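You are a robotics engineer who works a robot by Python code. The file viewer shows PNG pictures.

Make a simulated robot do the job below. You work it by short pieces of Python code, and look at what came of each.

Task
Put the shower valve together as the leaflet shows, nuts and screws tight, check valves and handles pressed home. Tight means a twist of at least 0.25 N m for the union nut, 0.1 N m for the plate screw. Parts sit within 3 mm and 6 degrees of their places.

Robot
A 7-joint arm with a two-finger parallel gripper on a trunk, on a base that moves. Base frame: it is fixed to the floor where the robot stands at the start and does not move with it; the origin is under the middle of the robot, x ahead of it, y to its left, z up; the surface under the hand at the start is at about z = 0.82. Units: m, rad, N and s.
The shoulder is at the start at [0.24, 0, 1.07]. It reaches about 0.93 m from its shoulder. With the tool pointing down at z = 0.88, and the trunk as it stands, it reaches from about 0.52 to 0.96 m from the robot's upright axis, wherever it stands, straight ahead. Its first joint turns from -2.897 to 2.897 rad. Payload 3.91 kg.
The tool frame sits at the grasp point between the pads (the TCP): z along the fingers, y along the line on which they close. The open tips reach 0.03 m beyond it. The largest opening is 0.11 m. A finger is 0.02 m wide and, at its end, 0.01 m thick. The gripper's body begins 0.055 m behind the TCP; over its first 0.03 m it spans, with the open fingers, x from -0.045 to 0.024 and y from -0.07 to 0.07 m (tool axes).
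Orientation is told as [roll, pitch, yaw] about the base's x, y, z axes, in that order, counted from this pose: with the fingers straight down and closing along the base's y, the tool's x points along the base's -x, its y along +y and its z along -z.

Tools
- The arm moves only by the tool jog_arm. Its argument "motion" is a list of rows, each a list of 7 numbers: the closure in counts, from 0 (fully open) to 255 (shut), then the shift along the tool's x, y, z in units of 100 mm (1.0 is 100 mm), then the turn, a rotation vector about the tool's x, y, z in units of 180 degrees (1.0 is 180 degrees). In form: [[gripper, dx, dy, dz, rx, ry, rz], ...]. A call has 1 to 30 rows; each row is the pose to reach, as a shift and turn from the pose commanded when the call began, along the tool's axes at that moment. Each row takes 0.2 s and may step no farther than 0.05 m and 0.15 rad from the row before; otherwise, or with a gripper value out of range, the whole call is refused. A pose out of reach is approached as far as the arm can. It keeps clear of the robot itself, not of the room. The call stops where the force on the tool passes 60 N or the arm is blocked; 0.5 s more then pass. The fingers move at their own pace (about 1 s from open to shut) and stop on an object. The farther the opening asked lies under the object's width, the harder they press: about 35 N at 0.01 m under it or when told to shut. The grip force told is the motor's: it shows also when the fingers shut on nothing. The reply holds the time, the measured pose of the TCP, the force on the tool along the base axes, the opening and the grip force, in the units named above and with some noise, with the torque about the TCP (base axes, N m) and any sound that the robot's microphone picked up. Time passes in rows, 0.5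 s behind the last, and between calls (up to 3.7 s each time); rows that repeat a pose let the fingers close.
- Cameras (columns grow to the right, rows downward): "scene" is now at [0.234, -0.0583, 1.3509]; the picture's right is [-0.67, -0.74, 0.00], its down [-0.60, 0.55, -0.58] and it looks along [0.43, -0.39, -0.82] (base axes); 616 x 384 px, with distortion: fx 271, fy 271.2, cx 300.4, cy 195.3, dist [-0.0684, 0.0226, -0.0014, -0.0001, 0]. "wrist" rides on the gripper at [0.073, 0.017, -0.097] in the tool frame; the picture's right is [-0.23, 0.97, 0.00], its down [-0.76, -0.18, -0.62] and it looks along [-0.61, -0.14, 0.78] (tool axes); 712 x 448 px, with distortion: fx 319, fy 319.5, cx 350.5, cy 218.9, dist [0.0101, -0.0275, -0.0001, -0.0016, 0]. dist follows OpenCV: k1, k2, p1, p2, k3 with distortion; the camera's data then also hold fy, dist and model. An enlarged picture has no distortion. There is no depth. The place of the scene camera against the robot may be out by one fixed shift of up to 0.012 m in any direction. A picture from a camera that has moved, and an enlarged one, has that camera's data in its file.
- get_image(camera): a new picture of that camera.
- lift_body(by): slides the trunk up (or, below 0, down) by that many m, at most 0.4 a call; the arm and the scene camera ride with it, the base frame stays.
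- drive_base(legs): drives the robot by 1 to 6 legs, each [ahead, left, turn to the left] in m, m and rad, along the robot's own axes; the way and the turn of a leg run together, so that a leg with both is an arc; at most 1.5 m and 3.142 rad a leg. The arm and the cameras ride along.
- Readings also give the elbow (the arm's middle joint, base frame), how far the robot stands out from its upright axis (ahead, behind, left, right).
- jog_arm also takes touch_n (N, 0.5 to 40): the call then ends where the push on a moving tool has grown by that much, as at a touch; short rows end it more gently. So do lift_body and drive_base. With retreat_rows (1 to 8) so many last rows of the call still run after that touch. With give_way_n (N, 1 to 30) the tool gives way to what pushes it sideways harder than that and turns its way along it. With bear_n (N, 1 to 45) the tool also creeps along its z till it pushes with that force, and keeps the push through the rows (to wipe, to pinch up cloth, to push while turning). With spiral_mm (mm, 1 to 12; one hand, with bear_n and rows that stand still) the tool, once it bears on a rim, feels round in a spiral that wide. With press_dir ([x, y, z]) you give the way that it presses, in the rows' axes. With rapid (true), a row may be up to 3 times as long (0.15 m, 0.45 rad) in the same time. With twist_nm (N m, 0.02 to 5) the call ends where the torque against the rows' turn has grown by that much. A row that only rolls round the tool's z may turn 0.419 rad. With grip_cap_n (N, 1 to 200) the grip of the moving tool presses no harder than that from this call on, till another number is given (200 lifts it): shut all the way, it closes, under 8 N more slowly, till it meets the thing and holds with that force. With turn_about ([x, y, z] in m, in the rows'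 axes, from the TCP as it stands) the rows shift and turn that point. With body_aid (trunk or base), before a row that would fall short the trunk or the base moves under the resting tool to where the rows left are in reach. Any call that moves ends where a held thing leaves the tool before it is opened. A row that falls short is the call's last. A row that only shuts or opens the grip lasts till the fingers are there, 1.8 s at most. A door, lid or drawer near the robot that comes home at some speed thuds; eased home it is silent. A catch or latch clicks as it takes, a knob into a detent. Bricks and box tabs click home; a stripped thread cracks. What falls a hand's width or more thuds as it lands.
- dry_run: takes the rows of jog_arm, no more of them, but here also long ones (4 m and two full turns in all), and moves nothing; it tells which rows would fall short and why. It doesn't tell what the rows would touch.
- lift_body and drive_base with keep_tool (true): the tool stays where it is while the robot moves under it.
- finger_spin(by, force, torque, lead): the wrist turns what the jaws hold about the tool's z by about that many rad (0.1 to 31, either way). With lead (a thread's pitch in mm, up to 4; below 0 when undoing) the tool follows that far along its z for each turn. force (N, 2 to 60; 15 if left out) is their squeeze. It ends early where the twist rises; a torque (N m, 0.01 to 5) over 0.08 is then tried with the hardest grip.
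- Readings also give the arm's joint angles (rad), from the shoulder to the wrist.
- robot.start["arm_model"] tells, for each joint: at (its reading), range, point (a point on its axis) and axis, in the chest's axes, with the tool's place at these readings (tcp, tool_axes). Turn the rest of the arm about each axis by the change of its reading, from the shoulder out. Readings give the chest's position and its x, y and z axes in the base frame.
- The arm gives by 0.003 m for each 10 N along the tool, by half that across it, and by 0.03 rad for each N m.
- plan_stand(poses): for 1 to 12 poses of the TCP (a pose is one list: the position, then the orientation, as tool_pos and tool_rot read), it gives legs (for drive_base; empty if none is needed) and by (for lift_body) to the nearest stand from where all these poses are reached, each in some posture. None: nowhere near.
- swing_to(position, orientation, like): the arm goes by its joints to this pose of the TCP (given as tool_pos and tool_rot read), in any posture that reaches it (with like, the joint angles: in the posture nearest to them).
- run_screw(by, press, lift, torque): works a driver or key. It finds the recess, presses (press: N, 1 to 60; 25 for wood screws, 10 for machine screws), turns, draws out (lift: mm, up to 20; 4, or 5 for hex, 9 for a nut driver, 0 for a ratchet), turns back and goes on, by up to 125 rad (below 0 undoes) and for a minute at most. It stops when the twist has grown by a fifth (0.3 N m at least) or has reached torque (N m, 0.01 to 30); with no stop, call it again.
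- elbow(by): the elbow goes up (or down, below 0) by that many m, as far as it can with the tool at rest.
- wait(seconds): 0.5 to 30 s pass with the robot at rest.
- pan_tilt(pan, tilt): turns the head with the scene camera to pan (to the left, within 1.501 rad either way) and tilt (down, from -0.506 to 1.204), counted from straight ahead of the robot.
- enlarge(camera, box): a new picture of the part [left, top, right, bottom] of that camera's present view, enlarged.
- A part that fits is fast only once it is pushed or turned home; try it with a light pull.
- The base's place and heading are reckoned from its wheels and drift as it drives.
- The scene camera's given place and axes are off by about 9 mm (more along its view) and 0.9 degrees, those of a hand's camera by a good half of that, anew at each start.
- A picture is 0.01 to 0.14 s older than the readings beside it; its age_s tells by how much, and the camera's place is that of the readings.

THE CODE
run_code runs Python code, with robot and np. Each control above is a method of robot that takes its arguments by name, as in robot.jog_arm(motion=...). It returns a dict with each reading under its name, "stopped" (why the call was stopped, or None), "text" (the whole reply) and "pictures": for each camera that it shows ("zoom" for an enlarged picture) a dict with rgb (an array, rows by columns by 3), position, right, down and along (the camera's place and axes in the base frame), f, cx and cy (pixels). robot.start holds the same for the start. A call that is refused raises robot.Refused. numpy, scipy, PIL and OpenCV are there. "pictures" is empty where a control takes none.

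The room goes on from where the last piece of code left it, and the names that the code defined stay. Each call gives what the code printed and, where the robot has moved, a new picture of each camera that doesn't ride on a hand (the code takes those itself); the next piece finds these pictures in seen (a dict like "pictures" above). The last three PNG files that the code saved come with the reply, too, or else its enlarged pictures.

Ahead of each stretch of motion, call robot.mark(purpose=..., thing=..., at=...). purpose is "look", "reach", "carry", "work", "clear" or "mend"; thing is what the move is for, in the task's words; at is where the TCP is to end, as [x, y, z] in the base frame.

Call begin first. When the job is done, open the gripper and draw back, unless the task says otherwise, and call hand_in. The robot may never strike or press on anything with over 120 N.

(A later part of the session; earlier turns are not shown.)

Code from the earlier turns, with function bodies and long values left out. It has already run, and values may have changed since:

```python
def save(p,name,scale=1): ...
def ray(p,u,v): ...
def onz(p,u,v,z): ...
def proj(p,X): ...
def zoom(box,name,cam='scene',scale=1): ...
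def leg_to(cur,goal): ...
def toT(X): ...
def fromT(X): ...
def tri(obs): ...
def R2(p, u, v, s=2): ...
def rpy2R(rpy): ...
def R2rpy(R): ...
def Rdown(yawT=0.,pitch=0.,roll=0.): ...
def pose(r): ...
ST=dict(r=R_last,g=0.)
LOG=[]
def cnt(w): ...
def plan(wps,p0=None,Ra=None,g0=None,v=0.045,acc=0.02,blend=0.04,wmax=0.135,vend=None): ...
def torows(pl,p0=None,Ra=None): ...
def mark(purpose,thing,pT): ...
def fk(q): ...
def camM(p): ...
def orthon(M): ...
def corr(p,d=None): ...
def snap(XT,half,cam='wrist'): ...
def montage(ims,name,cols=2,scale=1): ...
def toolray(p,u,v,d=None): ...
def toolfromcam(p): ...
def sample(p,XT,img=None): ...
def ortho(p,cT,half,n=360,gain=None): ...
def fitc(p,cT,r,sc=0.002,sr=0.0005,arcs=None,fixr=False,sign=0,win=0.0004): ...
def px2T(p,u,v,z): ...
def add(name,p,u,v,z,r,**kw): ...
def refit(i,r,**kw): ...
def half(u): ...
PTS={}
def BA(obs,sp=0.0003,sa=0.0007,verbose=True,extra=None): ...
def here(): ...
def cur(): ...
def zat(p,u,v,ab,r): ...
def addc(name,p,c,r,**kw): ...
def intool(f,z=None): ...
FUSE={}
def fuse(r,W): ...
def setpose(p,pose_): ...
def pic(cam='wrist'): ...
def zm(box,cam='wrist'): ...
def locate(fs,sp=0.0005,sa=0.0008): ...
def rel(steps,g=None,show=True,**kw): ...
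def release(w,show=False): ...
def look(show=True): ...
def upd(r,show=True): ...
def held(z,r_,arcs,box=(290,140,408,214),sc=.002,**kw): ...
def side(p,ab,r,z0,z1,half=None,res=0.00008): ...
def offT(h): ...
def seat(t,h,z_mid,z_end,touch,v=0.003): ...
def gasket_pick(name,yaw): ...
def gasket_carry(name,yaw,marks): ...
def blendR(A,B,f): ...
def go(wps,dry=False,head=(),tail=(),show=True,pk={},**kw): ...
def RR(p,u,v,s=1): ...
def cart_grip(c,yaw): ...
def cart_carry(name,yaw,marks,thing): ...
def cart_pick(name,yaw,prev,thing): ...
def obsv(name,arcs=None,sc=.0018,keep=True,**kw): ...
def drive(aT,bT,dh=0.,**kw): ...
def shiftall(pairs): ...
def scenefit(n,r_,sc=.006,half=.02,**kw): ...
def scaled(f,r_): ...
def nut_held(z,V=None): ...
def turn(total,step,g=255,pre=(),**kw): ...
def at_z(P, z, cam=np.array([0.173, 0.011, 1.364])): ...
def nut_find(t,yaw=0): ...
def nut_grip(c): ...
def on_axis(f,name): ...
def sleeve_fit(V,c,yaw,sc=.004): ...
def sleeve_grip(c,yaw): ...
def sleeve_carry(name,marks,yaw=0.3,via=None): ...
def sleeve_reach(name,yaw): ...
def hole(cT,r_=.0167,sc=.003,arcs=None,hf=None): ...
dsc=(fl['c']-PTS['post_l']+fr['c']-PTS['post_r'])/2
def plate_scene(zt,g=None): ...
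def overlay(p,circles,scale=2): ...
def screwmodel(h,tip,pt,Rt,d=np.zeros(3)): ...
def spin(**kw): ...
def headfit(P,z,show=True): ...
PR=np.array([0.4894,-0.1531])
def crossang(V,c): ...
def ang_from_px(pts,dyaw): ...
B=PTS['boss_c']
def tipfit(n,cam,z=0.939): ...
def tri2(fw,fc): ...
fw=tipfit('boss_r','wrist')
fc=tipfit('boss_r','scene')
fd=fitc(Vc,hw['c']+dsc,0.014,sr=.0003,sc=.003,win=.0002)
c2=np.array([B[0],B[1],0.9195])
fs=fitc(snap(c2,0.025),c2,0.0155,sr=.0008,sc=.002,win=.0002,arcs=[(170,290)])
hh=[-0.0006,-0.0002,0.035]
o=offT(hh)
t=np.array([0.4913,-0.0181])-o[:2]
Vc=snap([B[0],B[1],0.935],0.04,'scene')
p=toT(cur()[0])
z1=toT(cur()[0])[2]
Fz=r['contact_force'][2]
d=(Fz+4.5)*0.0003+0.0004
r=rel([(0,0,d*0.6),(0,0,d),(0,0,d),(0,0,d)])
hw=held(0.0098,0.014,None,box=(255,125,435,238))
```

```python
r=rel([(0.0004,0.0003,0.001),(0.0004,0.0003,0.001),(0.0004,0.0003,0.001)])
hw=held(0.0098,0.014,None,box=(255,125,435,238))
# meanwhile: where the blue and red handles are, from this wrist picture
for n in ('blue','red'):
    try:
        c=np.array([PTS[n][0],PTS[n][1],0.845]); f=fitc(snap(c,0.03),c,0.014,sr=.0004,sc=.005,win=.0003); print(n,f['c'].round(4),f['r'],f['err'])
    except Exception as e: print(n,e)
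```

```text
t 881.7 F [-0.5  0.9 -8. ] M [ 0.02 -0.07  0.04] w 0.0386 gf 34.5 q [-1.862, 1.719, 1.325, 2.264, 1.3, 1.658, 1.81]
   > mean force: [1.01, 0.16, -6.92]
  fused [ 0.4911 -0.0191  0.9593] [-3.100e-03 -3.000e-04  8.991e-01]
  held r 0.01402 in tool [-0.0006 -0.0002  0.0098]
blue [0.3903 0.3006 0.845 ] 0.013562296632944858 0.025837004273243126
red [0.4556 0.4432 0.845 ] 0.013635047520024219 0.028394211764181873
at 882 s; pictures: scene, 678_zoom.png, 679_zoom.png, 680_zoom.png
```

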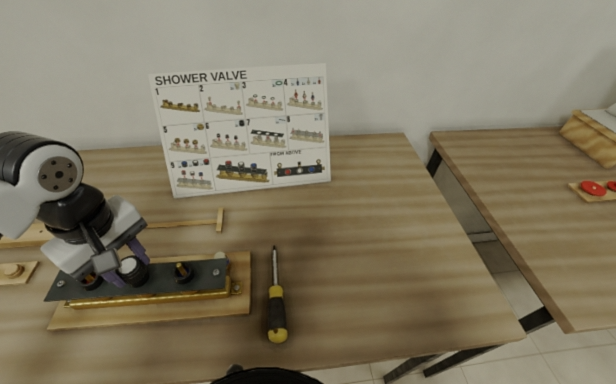

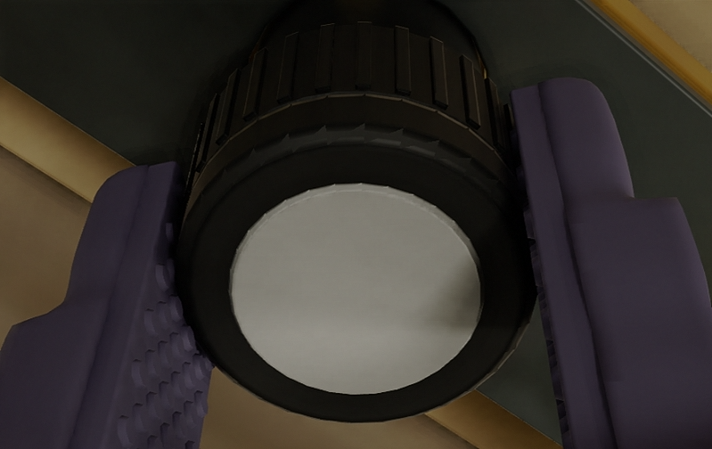

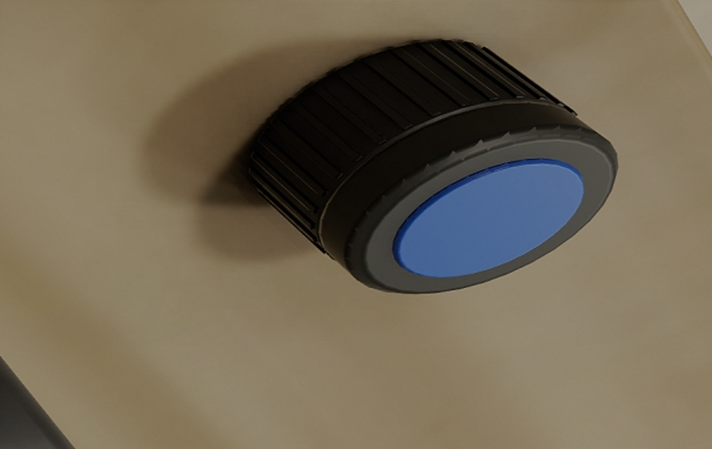

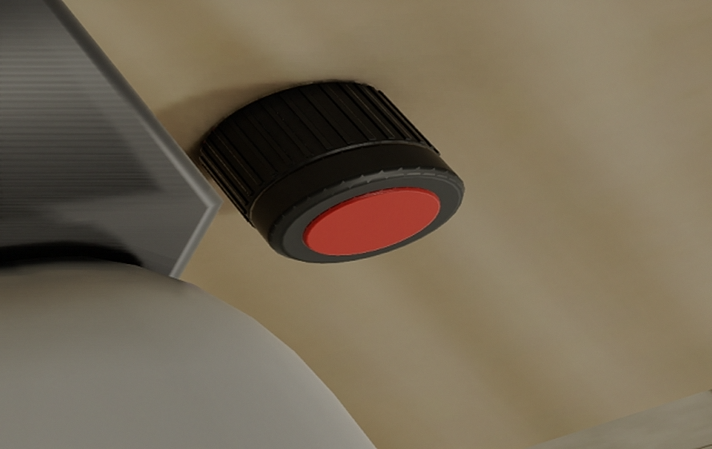

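```python
p=toT(cur()[0]); Bl=np.array([0.3908,0.2996])
mark('clear','white handle',[p[0],p[1],0.995])
release(0.052)
p=toT(cur()[0])
mark('reach','blue handle',[Bl[0],Bl[1],0.855])
wps=[([p[0],p[1],1.0],None,cnt(0.056)),([p[0]-0.04,p[1]+0.14,1.0],Rdown(1.05),cnt(0.062)),([Bl[0]+0.005,Bl[1]-0.02,0.935],Rdown(1.25),cnt(0.064)),([Bl[0],Bl[1],0.89],Rdown(1.25),cnt(0.064))]
go(wps,pk=dict(v=0.045,acc=0.012,blend=0.02,vend=0.005),dry=True)
```

```text
> mean force: [-0.27, 0.06, -0.46]
13 every row is in reach
at 883 s; pictures: scene
```

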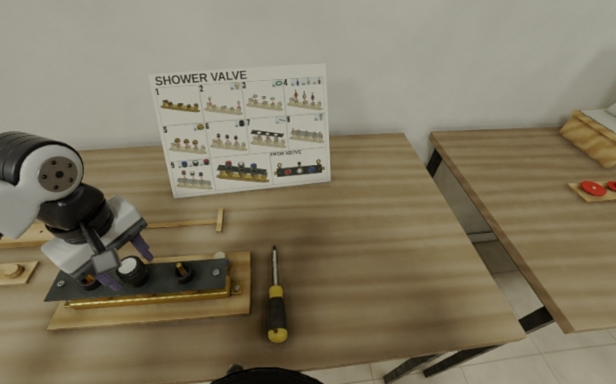

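```python
wps=[([p[0],p[1],1.01],None,cnt(0.058)),([p[0]-0.04,p[1]+0.14,1.0],Rdown(1.05),cnt(0.062)),([Bl[0]+0.005,Bl[1]-0.02,0.935],Rdown(1.25),cnt(0.064)),([Bl[0],Bl[1],0.89],Rdown(1.25),cnt(0.064))]
r=go(wps,pk=dict(v=0.045,acc=0.012,blend=0.02,vend=0.005))
V=snap([Bl[0],Bl[1],0.84],0.035)
f=fitc(V,np.array([Bl[0],Bl[1],0.845]),0.014,sr=.0004,sc=.005,win=.0002); print(f['c'].round(4),f['r'],f['err'],intool(f).round(4))
montage([overlay(V,[],1),f['im']],'m.png',2,1.3)
pic('scene'); Vc=snap([B[0],B[1],0.92],0.09,'scene'); save({'rgb':overlay(Vc,[])},'oc.png')
```

```text
t 885.9 F [-0.4  0.1 -0.3] M [-0.01 -0.01  0.01] w 0.0637 gf 0.1 q [-2.018, 1.611, 1.515, 1.494, 1.532, 1.628, 2.416]
  fused [0.3914 0.2991 0.8911] [-0.0024  0.0017  1.2479]
[0.3909 0.2983 0.845 ] 0.013562429427173037 0.024255320755880994 [0.0009 0.0004 0.0461]
at 886 s; pictures: scene, m.png, oc.png
```

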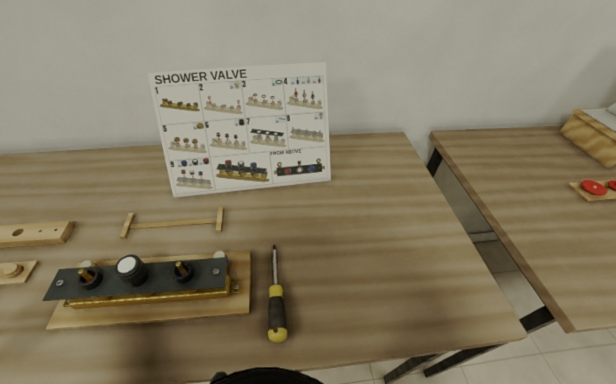

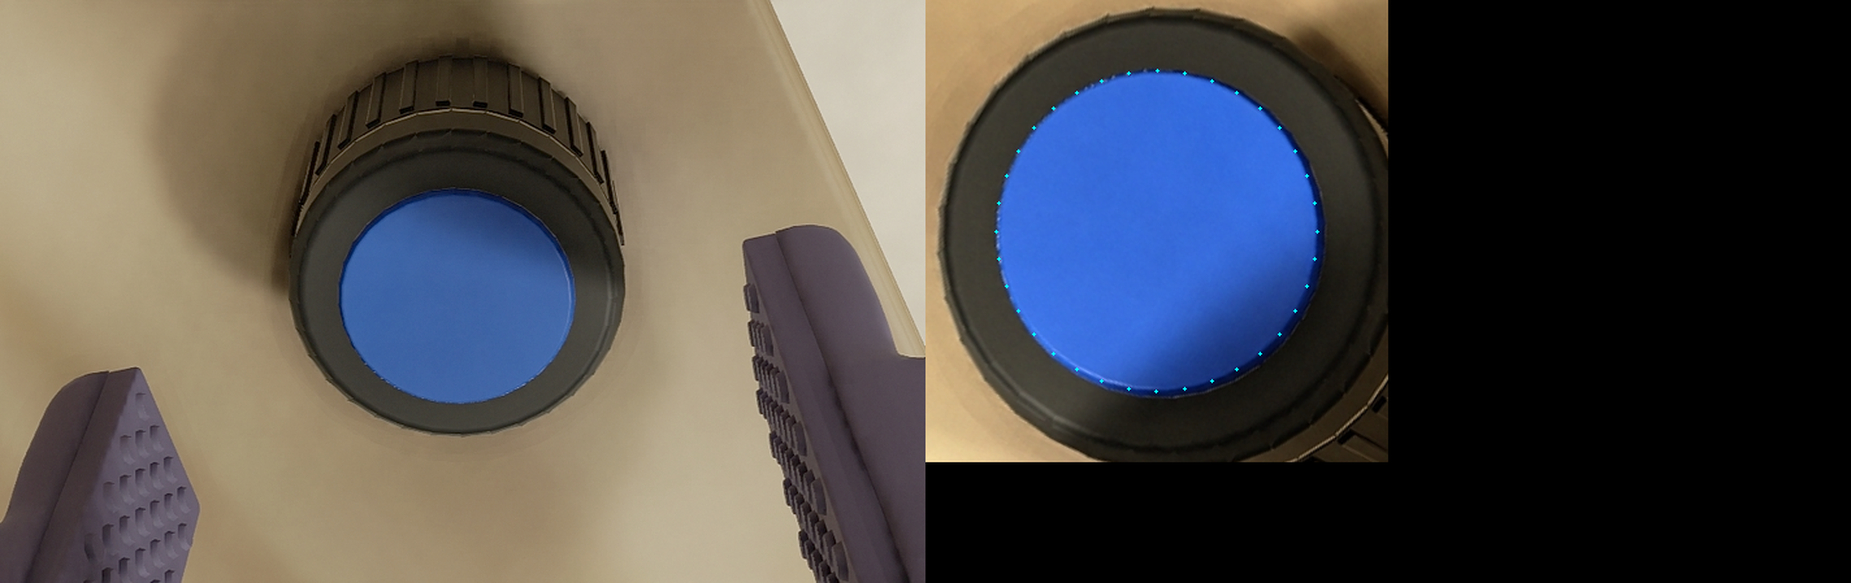

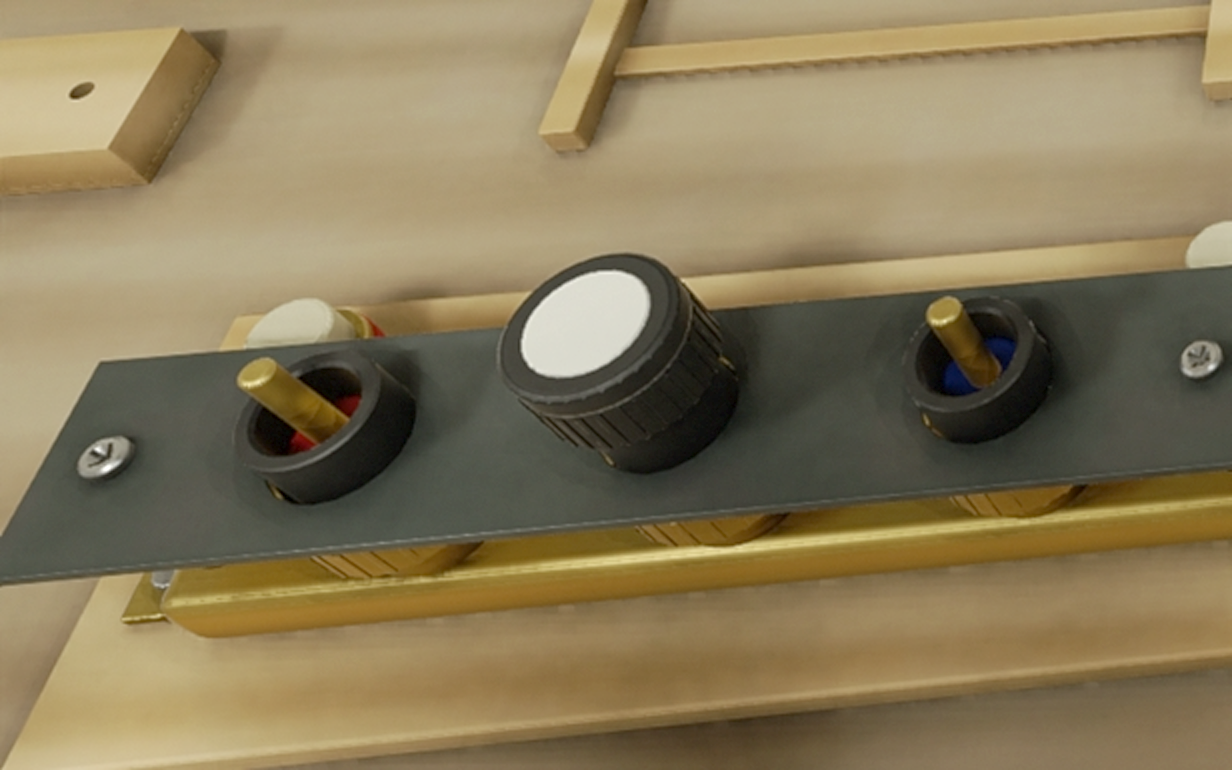

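```python
r=go([([0.3906,0.2980,0.855],None,cnt(0.052))],tail=(255,),pk=dict(v=0.015,acc=0.008,blend=0.002,vend=0.003))
def heldh(show=True):
    V=zm((255,125,435,238)); pt,Rt=FUSE[len(LOG)][:2]
    f=fitc(V,toT(pt+Rt@[0,0,0.0094]),0.01356,sr=.0002,sc=.0025,win=.00015)
    print('  held r',round(f['r'],5),'in tool',intool(f).round(4),'by size',intool(f,0.01356).round(4))
    if show: montage([V['rgb'],f['im']],'fit.png',2)
    return f
hb=heldh()
```

```text
t 888.2 F [-0.3  0.1  0.5] M [0.02 0.05 0.  ] w 0.0388 gf 35.3 q [-2.026, 1.567, 1.56, 1.508, 1.573, 1.583, 2.41]
  fused [0.3896 0.2976 0.8552] [-1.2000e-03  2.4000e-03  1.2489e+00]
  held r 0.01348 in tool [-0.0008 -0.0002  0.0094] by size [-0.0012 -0.0003  0.0101]
at 888 s; pictures: scene, fit.png
```

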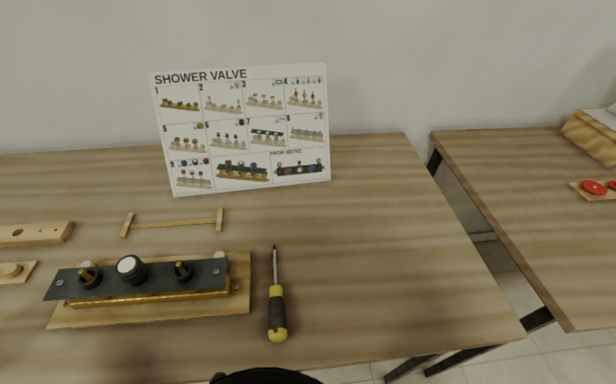

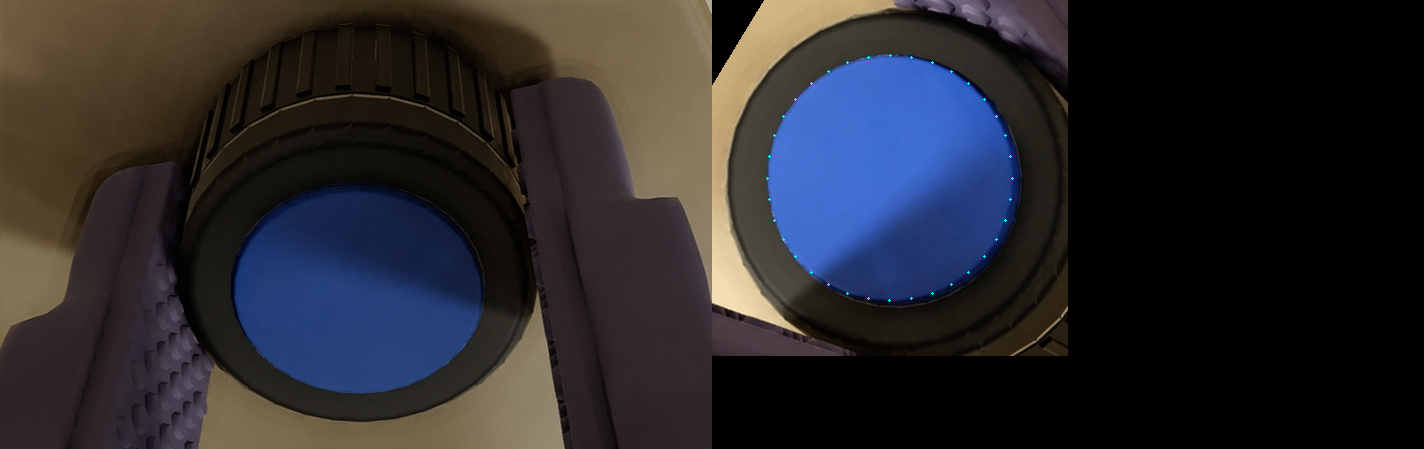

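```python
p=toT(cur()[0]); Br=np.array([0.4905,-0.0984]); hh=[-0.0006,-0.0002,0.035]
o=toT(Rdown(1.25)@np.array(hh)); t=Br-o[:2]
mark('carry','blue handle',[t[0],t[1],0.96])
wps=[([p[0],p[1],0.90],),([p[0]+0.03,p[1]-0.09,1.0],Rdown(1.25)),([t[0]-0.005,t[1]+0.15,1.018],),([t[0],t[1],1.018],),([t[0],t[1],0.989],)]
r=go(wps,pk=dict(v=0.045,acc=0.012,blend=0.02,vend=0.004))
hb=heldh(False)
pic('scene'); Vc=snap([Br[0],Br[1],0.945],0.04,'scene'); save({'rgb':overlay(Vc,[])},'oc.png')
c2=np.array([Br[0],Br[1],0.9195]); fs=fitc(snap(c2,0.025),c2,0.0161,sr=.0002,sc=.002,win=.0002,arcs=[(190,310)]); print('sleeve',((fs['c']-c2)*1e3).round(2),fs['r'])
c3=np.array([PR[0],PR[1],0.908]); f3=fitc(snap(c3,0.012),c3,0.00434,sr=.0001,sc=.002,win=.00015); print('screw',((f3['c']-c3)*1e3).round(2),f3['r'])
print('handle',hb['c'].round(4))
montage([fs['im'],f3['im'],hb['im']],'fit.png',3,1.5)
```

```text
t 891.7 F [0.2 0.1 0.1] M [-0.01  0.01  0.03] w 0.0388 gf 34.8 q [-1.787, 1.888, 1.248, 2.37, 1.121, 1.555, 1.26]
  fused [ 0.49   -0.0988  0.9899] [-0.0015  0.0017  1.2493]
  held r 0.01352 in tool [-0.0008 -0.0001  0.0094] by size [-0.001  -0.0002  0.0097]
sleeve [-0.4   0.44  0.  ] 0.015928753930298623
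screw [-0.32 -0.07  0.  ] 0.004301066655909088
handle [ 0.4904 -0.0981  0.9805]
at 892 s; pictures: scene, oc.png, fit.png
```

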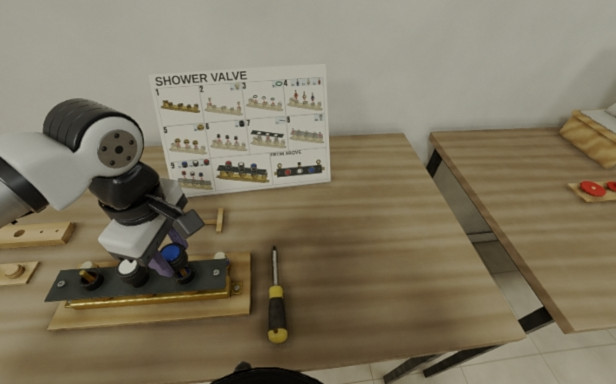

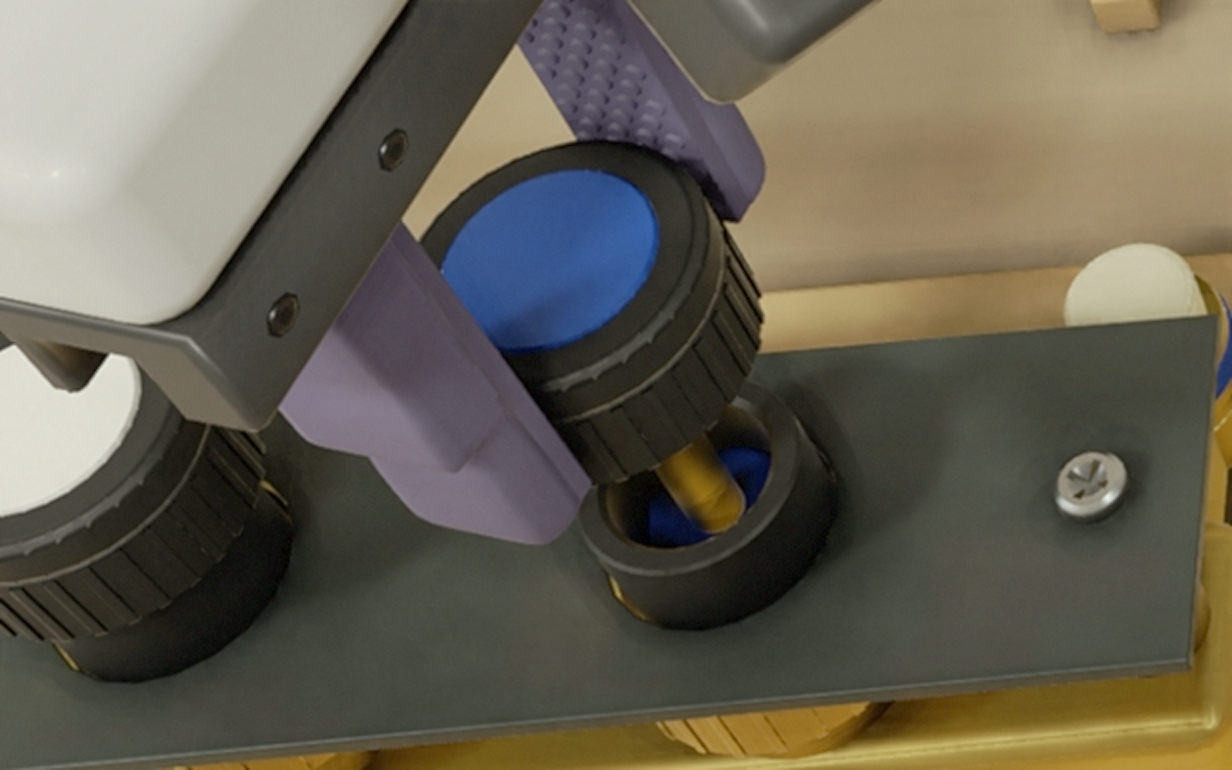

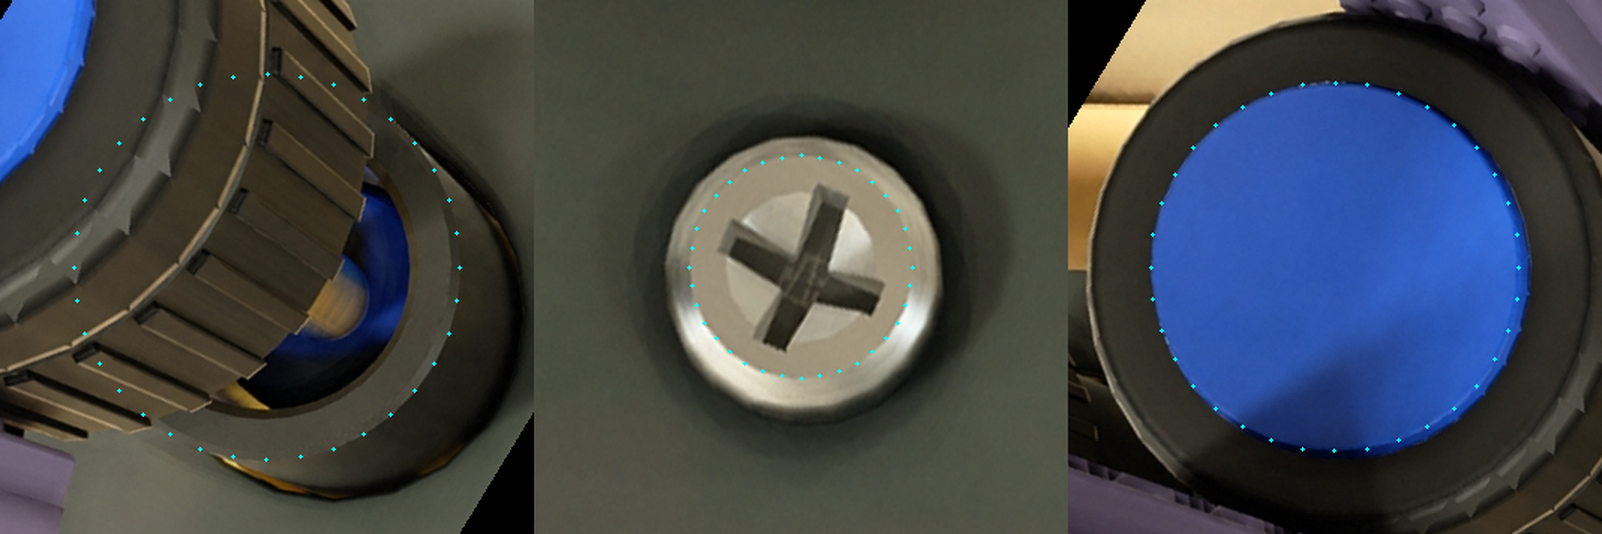

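```python
o=offT(hh); t=np.array([0.4900,-0.0982])-o[:2]; print(t)
mark('work','blue handle',[t[0],t[1],0.959])
r=go([([t[0],t[1],0.983],),([t[0],t[1],0.951],)],pk=dict(v=0.004,acc=0.004,blend=0.002,vend=0.002),touch_n=13)
hb=heldh(False)
pic('scene'); Vc=snap([Br[0],Br[1],0.935],0.04,'scene'); save({'rgb':overlay(Vc,[])},'oc.png')
```

```text
[ 0.48958898 -0.09863273]
t 894.5 F [-0.7 -3.3  0.3] M [ 0.05 -0.04  0.03] w 0.0388 gf 35.3 q [-1.78, 1.857, 1.33, 2.403, 1.199, 1.513, 1.244]
   > heard: snap
   > stopped in row 11: the force on the tool changed by as much as was asked; the commanded pose now lies on the row's line, as far along as the tool got
  fused [ 0.4907 -0.0995  0.9596] [-0.0014  0.0043  1.2491]
  held r 0.01351 in tool [-0.0008 -0.0001  0.0094] by size [-0.0011 -0.0002  0.0098]
at 894 s; pictures: scene, oc.png
```

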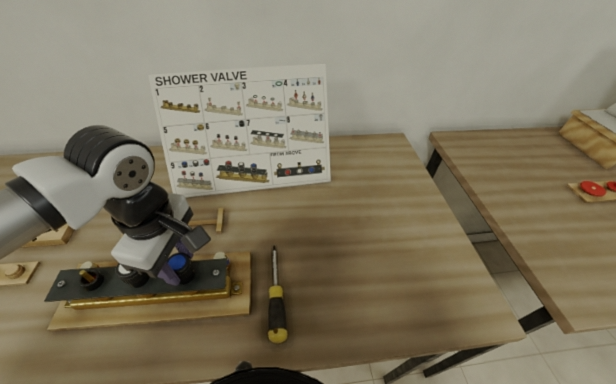

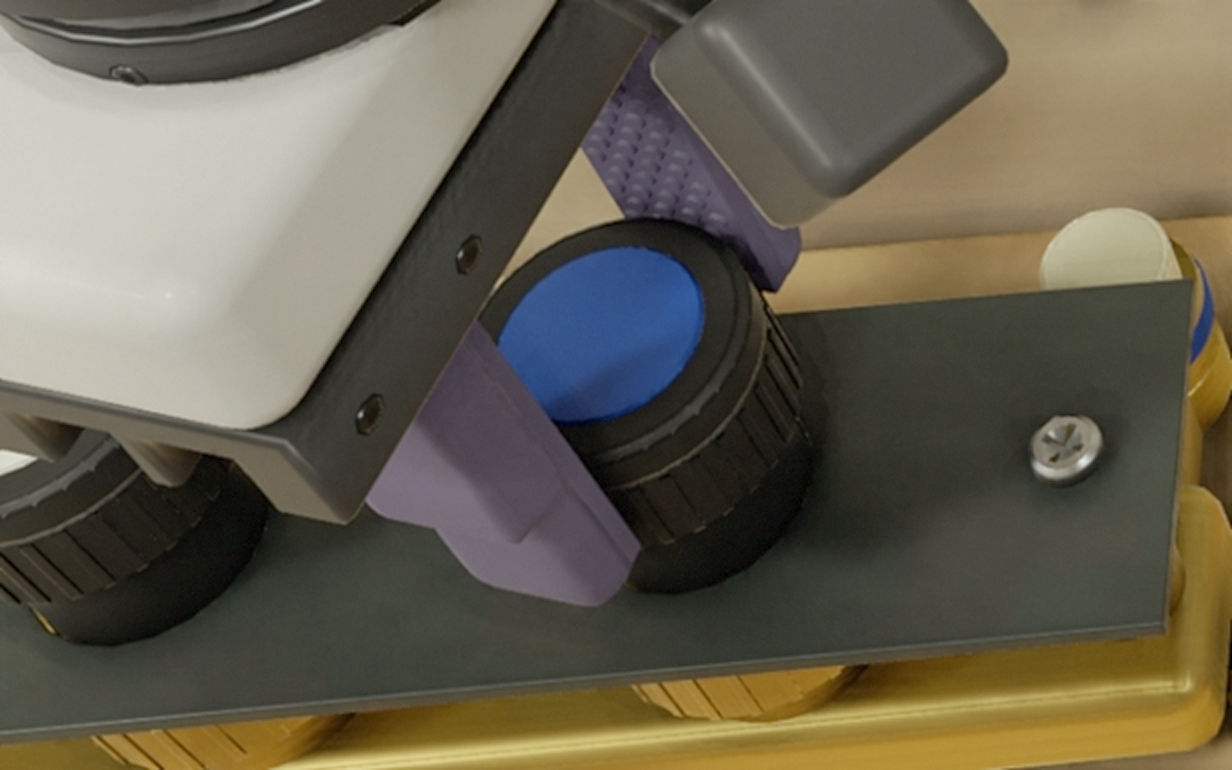

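```python
z1=toT(cur()[0])[2]
r=rel([(0,-0.0003,0.0013),(0,-0.0003,0.0023),(0,-0.0003,0.0023),(0,-0.0003,0.0023)])
hb=heldh(True); print(z1,toT(cur()[0])[2])
```

```text
t 895.3 F [ 1.4 -2.7 -4.5] M [-0.03 -0.05  0.03] w 0.0388 gf 35.1 q [-1.78, 1.857, 1.328, 2.403, 1.199, 1.513, 1.243]
   > mean force: [-2.11, -3.04, -5.27]
  fused [ 0.4909 -0.0995  0.9598] [-0.002   0.004   1.2493]
  held r 0.01351 in tool [-0.0008 -0.0001  0.0094] by size [-0.0011 -0.0002  0.0098]
0.9596188362282799 0.9597781587245064
at 895 s; pictures: scene, fit.png
```

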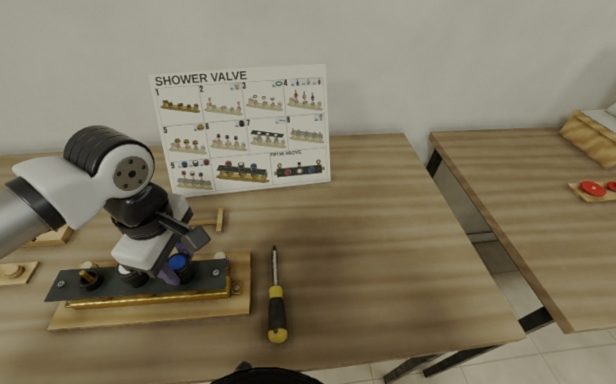

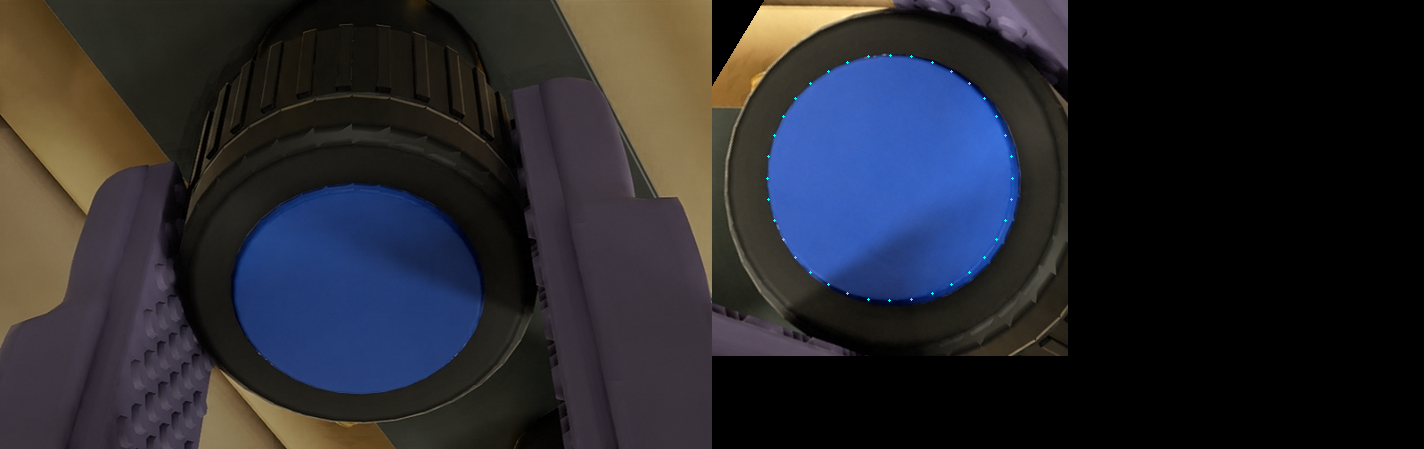

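```python
p=toT(cur()[0]); Rd=np.array([0.4555,0.440])
mark('clear','blue handle',[p[0],p[1],1.0])
release(0.052)
p=toT(cur()[0])
mark('reach','red handle',[Rd[0],Rd[1],0.855])
wps=[([p[0],p[1],1.012],None,cnt(0.058)),([p[0]-0.015,p[1]+0.24,1.005],Rdown(1.25),cnt(0.064)),([Rd[0],Rd[1]-0.10,0.915],Rdown(1.25),cnt(0.066))]
go(wps,pk=dict(v=0.045,acc=0.012,blend=0.02,vend=0.008),dry=True)
r=go(wps,pk=dict(v=0.045,acc=0.012,blend=0.02,vend=0.008))
x,y,h=ST['r']['robot x, y, heading']; bT=toT([x,y,0]); print(bT)
r=drive(bT[0],bT[1]+0.10)
V=snap([Rd[0],Rd[1],0.84],0.045)
f=fitc(V,np.array([Rd[0],Rd[1],0.8456]),0.01355,sr=.0003,sc=.008,win=.0002); print(f['c'].round(4),f['r'],f['err'],intool(f).round(4))
montage([overlay(V,[],1),f['im']],'m.png',2,1.3)
```

```text
> mean force: [0.04, -0.19, 0.07]
15 every row is in reach
t 899.9 F [-0.  -0.1 -0.5] M [-0.   -0.01  0.  ] w 0.0647 gf 0.0 q [-1.785, 1.642, 1.511, 1.178, 1.525, 1.651, 2.496]
  fused [0.4551 0.3413 0.9168] [-3.2000e-03  1.0000e-04  1.2477e+00]
[-0.01975584 -0.24991606  0.        ]
leg [-0.     0.1    0.001]
t 901.6 F [-1.  -0.1  0.6] M [ 0.01 -0.   -0.01] w 0.0647 gf 0.1 q [-1.787, 1.642, 1.511, 1.182, 1.525, 1.651, 2.494]
  fused [0.4555 0.4399 0.916 ] [-2.9000e-03 -1.1000e-03  1.2487e+00]
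base T [-0.0217 -0.1516  0.    ] heading 0.002
[0.4558 0.4393 0.8456] 0.013546719067978276 0.022360276597832227 [ 0.0006 -0.0003  0.0704]
at 902 s; pictures: scene, m.png
```

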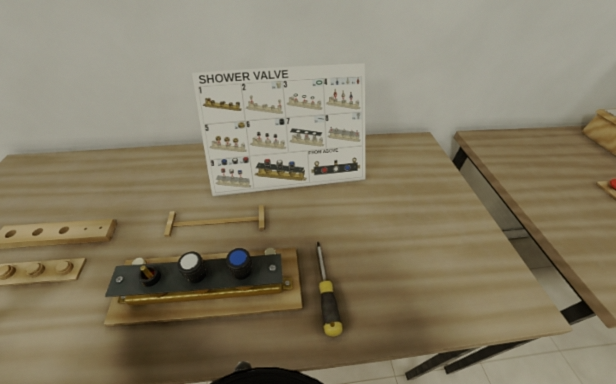

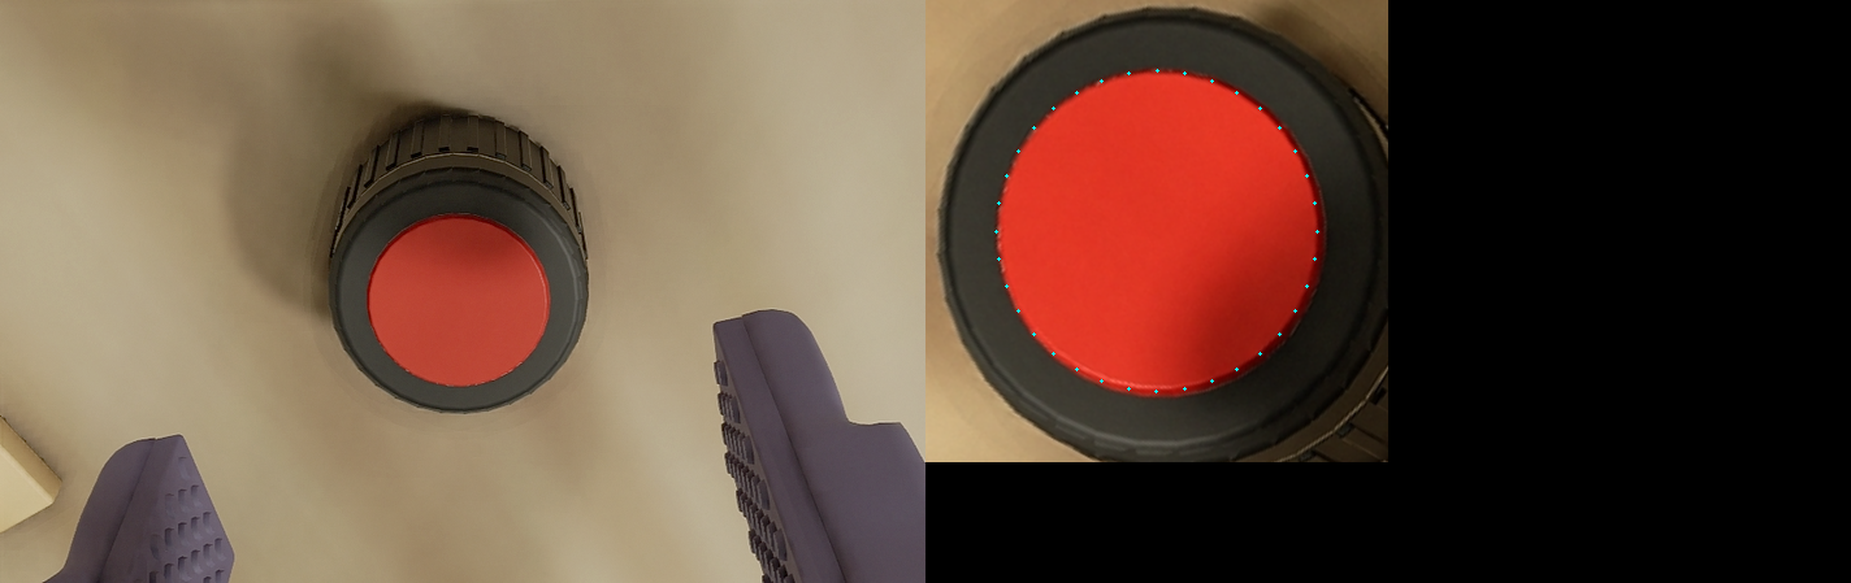

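```python
r=go([([0.4557,0.4394,0.855],None,cnt(0.052))],tail=(255,),pk=dict(v=0.02,acc=0.01,blend=0.002,vend=0.003))
hr=heldh(False)
pic('scene')
fl=tipfit('boss_l','scene',0.9403)
ims=[hr['im'],fl['im']]
for n,c in (('white',[0.4914,-0.0183,0.9497]),('blue',[0.4904,-0.0985,0.9501])):
    c=np.array(c)+dsc; f=fitc(snap(c,0.025,'scene'),c,0.0138,sr=.0004,sc=.003,win=.0002); print(n,((f['c']-c)*1e3).round(2),f['r']); ims.append(f['im'])
montage(ims,'fit.png',4)
```

```text
t 903.9 F [0.2 0.8 0.2] M [-0.02 -0.   -0.01] w 0.0386 gf 35.1 q [-1.792, 1.564, 1.567, 1.196, 1.576, 1.569, 2.489]
  fused [0.4554 0.4395 0.8555] [-3.1000e-03 -5.0000e-04  1.2483e+00]
  held r 0.01339 in tool [ 0.0008 -0.0001  0.0094] by size [-0.0001 -0.0004  0.0108]
scene boss_l [ 0.42 -1.57  0.  ] 0.00409 0.012
white [ 0.43 -0.42  0.  ] 0.014071790164368821
blue [0.45 0.09 0.  ] 0.013740777747916613
at 904 s; pictures: scene, fit.png
```

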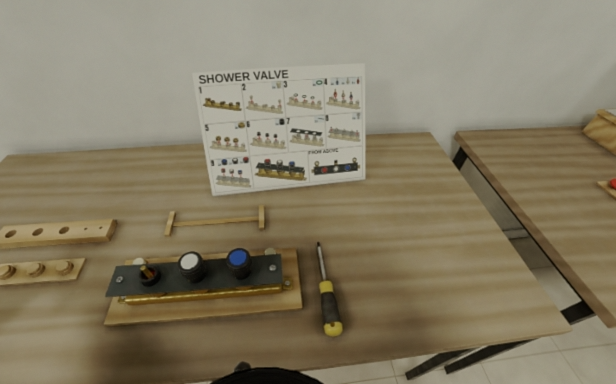

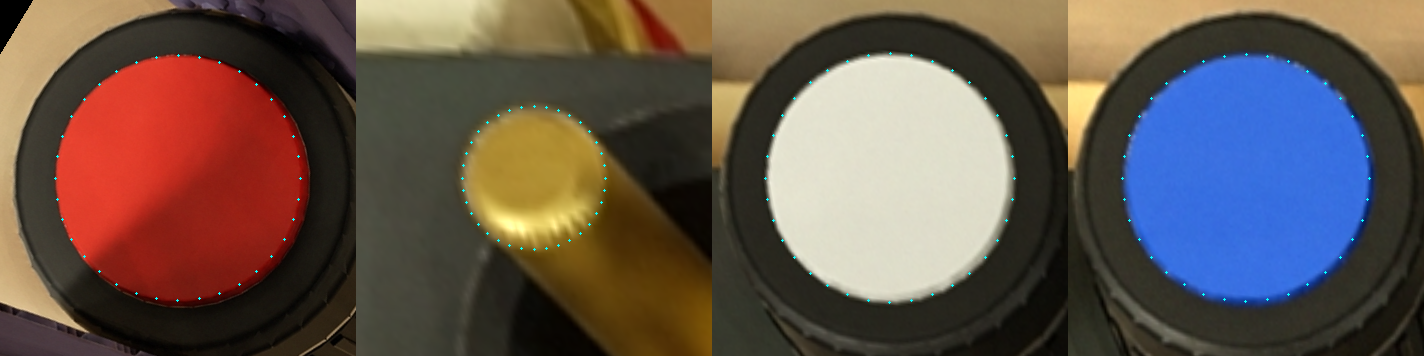

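```python
p=toT(cur()[0]); Bq=np.array([0.4924,0.0610]); hh=[0.0006,-0.0002,0.0355]
o=toT(Rdown(1.25)@np.array(hh)); t=Bq-o[:2]
mark('carry','red handle',[t[0],t[1],0.96])
wps=[([p[0],p[1],0.90],),([p[0]+0.01,p[1]-0.10,0.985],Rdown(1.25)),([t[0]-0.003,t[1]+0.10,1.008],),([t[0],t[1],1.008],),([t[0],t[1],0.989],)]
r=go(wps,pk=dict(v=0.045,acc=0.012,blend=0.02,vend=0.004))
hr=heldh(False)
pic('scene'); Vc=snap([Bq[0],Bq[1],0.945],0.04,'scene'); save({'rgb':overlay(Vc,[])},'oc.png')
c2=np.array([Bq[0],Bq[1],0.9195]); fs=fitc(snap(c2,0.025),c2,0.016,sr=.0002,sc=.0025,win=.0002,arcs=[(190,310)]); print('sleeve',fs['c'].round(4),fs['r'])
c3=np.array([0.4918,-0.0187,0.9497]); f3=fitc(snap(c3,0.025),c3,0.0138,sr=.0004,sc=.003,win=.0002); print('white',f3['c'].round(4),f3['r'],'-> stem',(f3['c']+[0.0009,0.08,0]).round(4))
print('handle',hr['c'].round(4))
fd=fitc(Vc,hr['c']+dsc,0.0136,sr=.0003,sc=.003,win=.0002); print('disc scene',(fd['c']-dsc).round(4),fd['r'])
montage([fs['im'],f3['im'],hr['im'],fd['im']],'fit.png',4,1.2)
```

```text
t 907.4 F [ 1.1 -0.6 -0.8] M [0.02 0.01 0.03] w 0.0386 gf 34.7 q [-1.859, 1.81, 1.274, 2.272, 1.197, 1.63, 1.431]
  fused [0.4913 0.0618 0.9887] [-4.3000e-03 -5.0000e-04  1.2493e+00]
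  held r 0.01378 in tool [0.0013 0.     0.0094] by size [0.0025 0.0003 0.0076]
sleeve [0.4933 0.0605 0.9195] 0.015963769476611968
white [ 0.4921 -0.0189  0.9497] 0.013895229155835765 -> stem [0.493  0.0611 0.9497]
handle [0.4909 0.0605 0.9793]
disc scene [0.4905 0.0611 0.9793] 0.013873430555908171
at 907 s; pictures: scene, oc.png, fit.png
```

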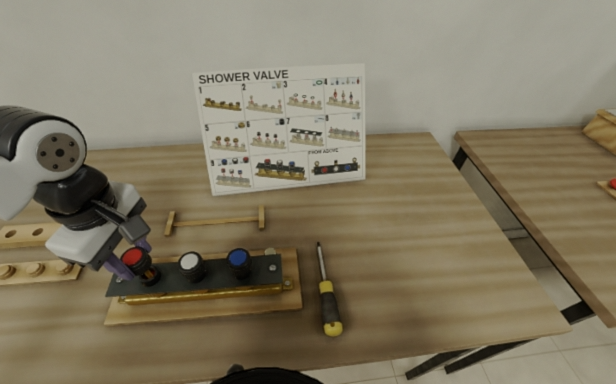

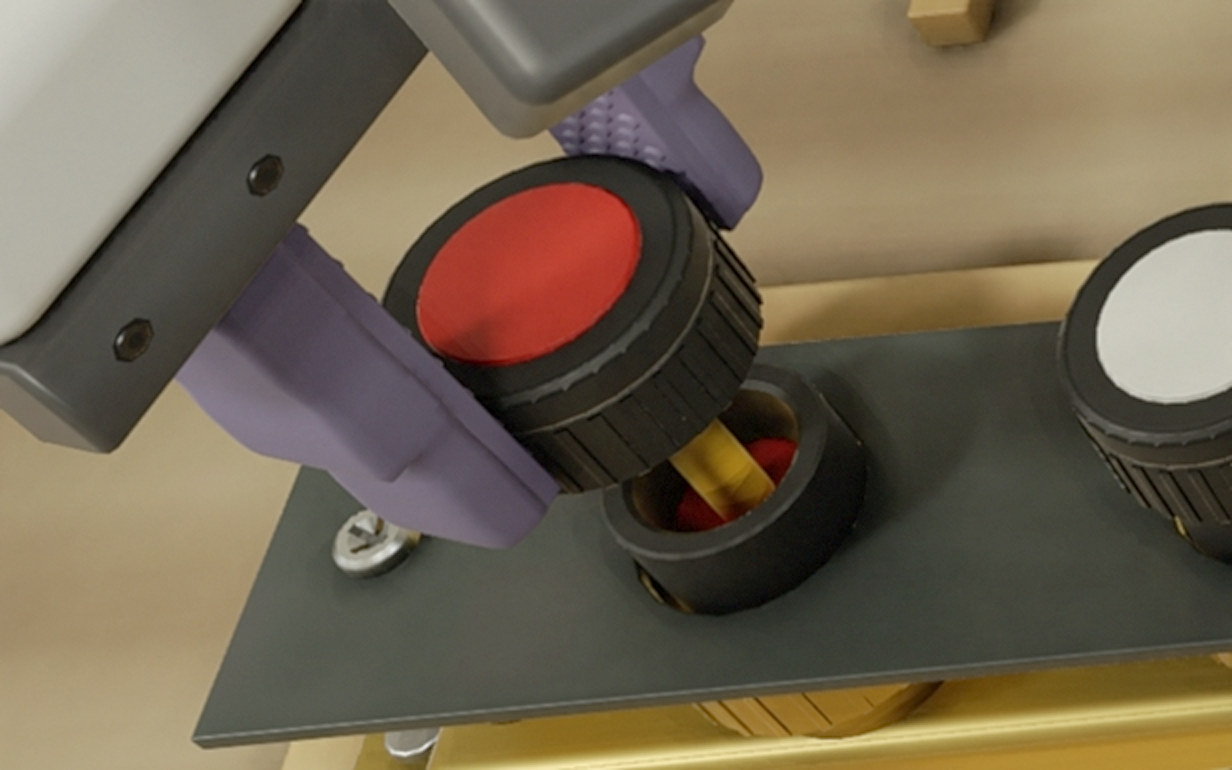

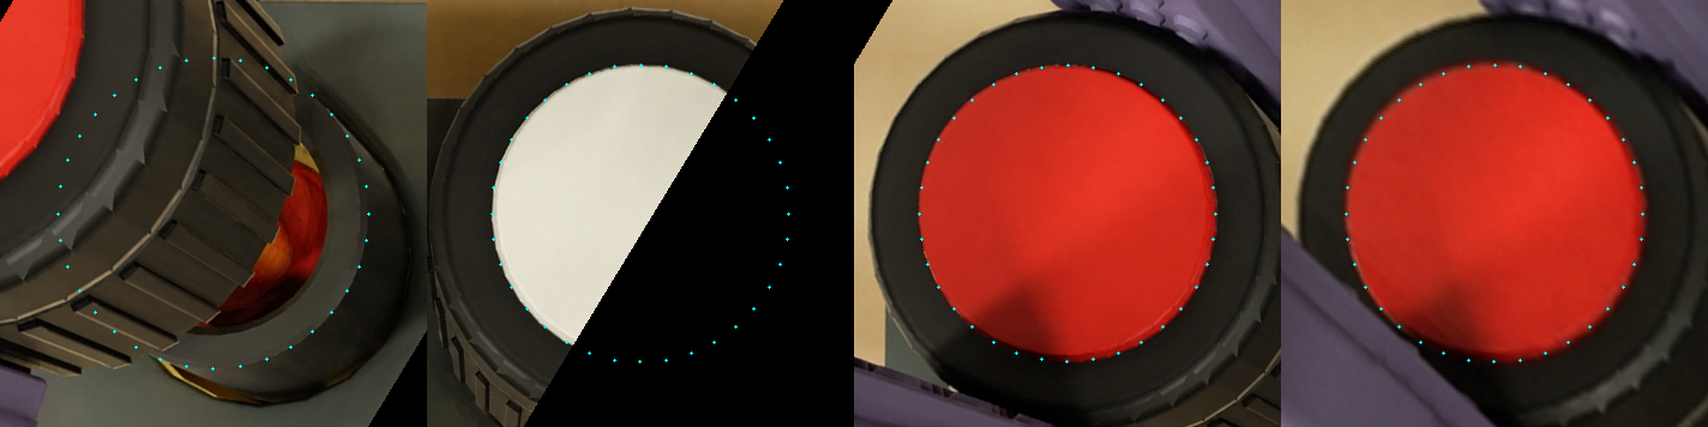

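```python
hh=[0.0008,-0.0002,0.0355]; o=offT(hh); t=np.array([0.4928,0.0608])-o[:2]; print(t)
mark('work','red handle',[t[0],t[1],0.959])
r=go([([t[0],t[1],0.983],),([t[0],t[1],0.951],)],pk=dict(v=0.004,acc=0.004,blend=0.002,vend=0.002),touch_n=13)
hr=heldh(False)
pic('scene'); Vc=snap([Bq[0],Bq[1],0.935],0.04,'scene'); save({'rgb':overlay(Vc,[])},'oc.png')
```

```text
[0.49271364 0.06165166]
t 910.0 F [-0.7  0.1  0.8] M [-0.03  0.02  0.01] w 0.0386 gf 34.7 q [-1.854, 1.778, 1.344, 2.3, 1.265, 1.593, 1.417]
   > heard: snap
   > stopped in row 10: the force on the tool changed by as much as was asked; the commanded pose now lies on the row's line, as far along as the tool got
  fused [0.4923 0.0609 0.9595] [-4.10e-03  2.00e-04  1.25e+00]
  held r 0.01377 in tool [0.0013 0.     0.0094] by size [0.0024 0.0003 0.0077]
at 910 s; pictures: scene, oc.png
```

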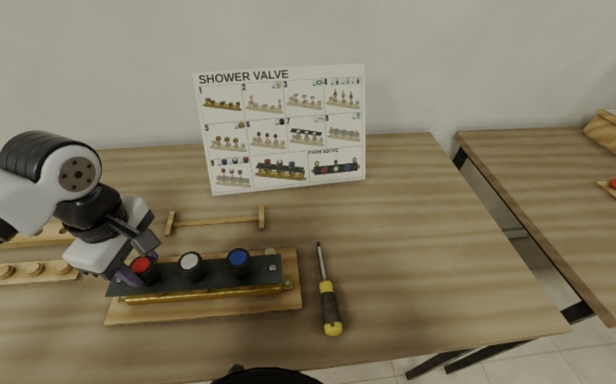

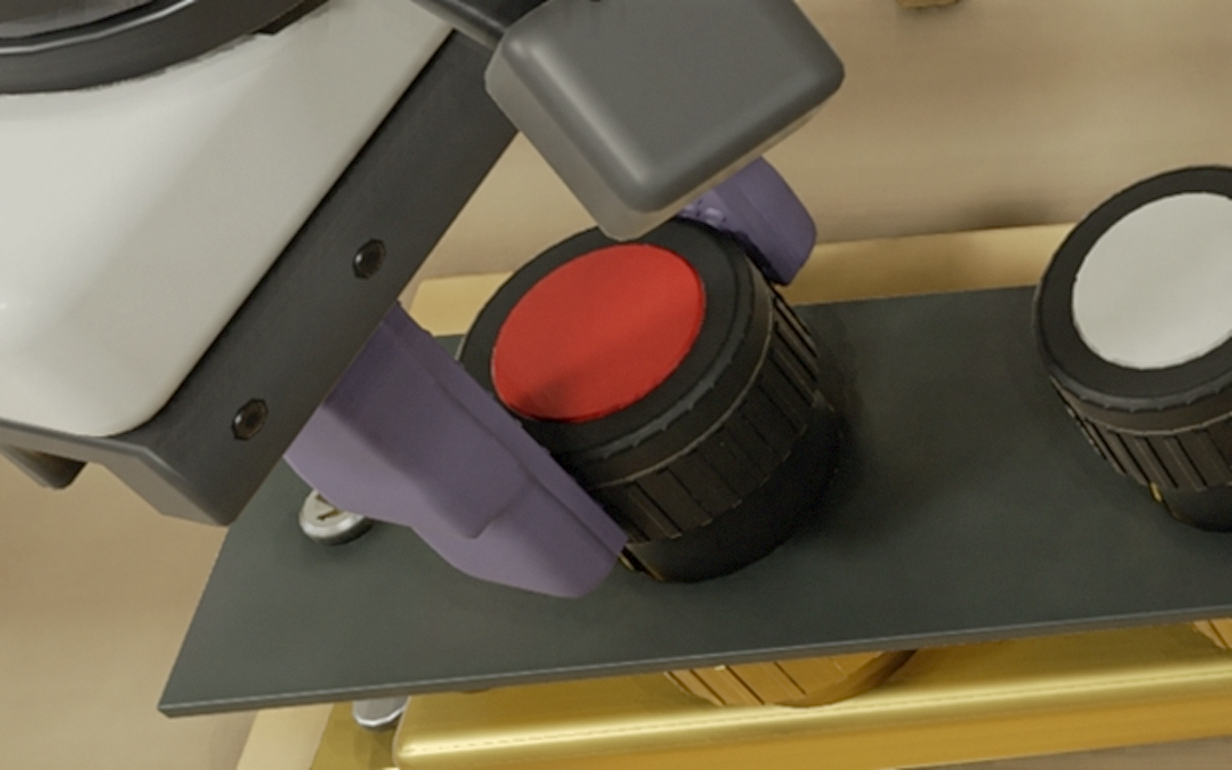

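```python
z1=toT(cur()[0])[2]
r=rel([(0,0,0.0013),(0,0,0.0023),(0,0,0.0023),(0,0,0.0023)])
hr=heldh(True); print(z1,toT(cur()[0])[2])
```

```text
t 910.8 F [-0.3 -1.1 -6.3] M [0.05 0.02 0.02] w 0.0386 gf 34.6 q [-1.854, 1.778, 1.344, 2.302, 1.265, 1.593, 1.417]
   > mean force: [-0.03, -0.03, -5.43]
  fused [0.4923 0.0607 0.9593] [-3.8000e-03  2.0000e-04  1.2493e+00]
  held r 0.01377 in tool [0.0013 0.     0.0094] by size [0.0024 0.0003 0.0077]
0.9594577424956611 0.9593459405069046
at 911 s; pictures: scene, fit.png
```

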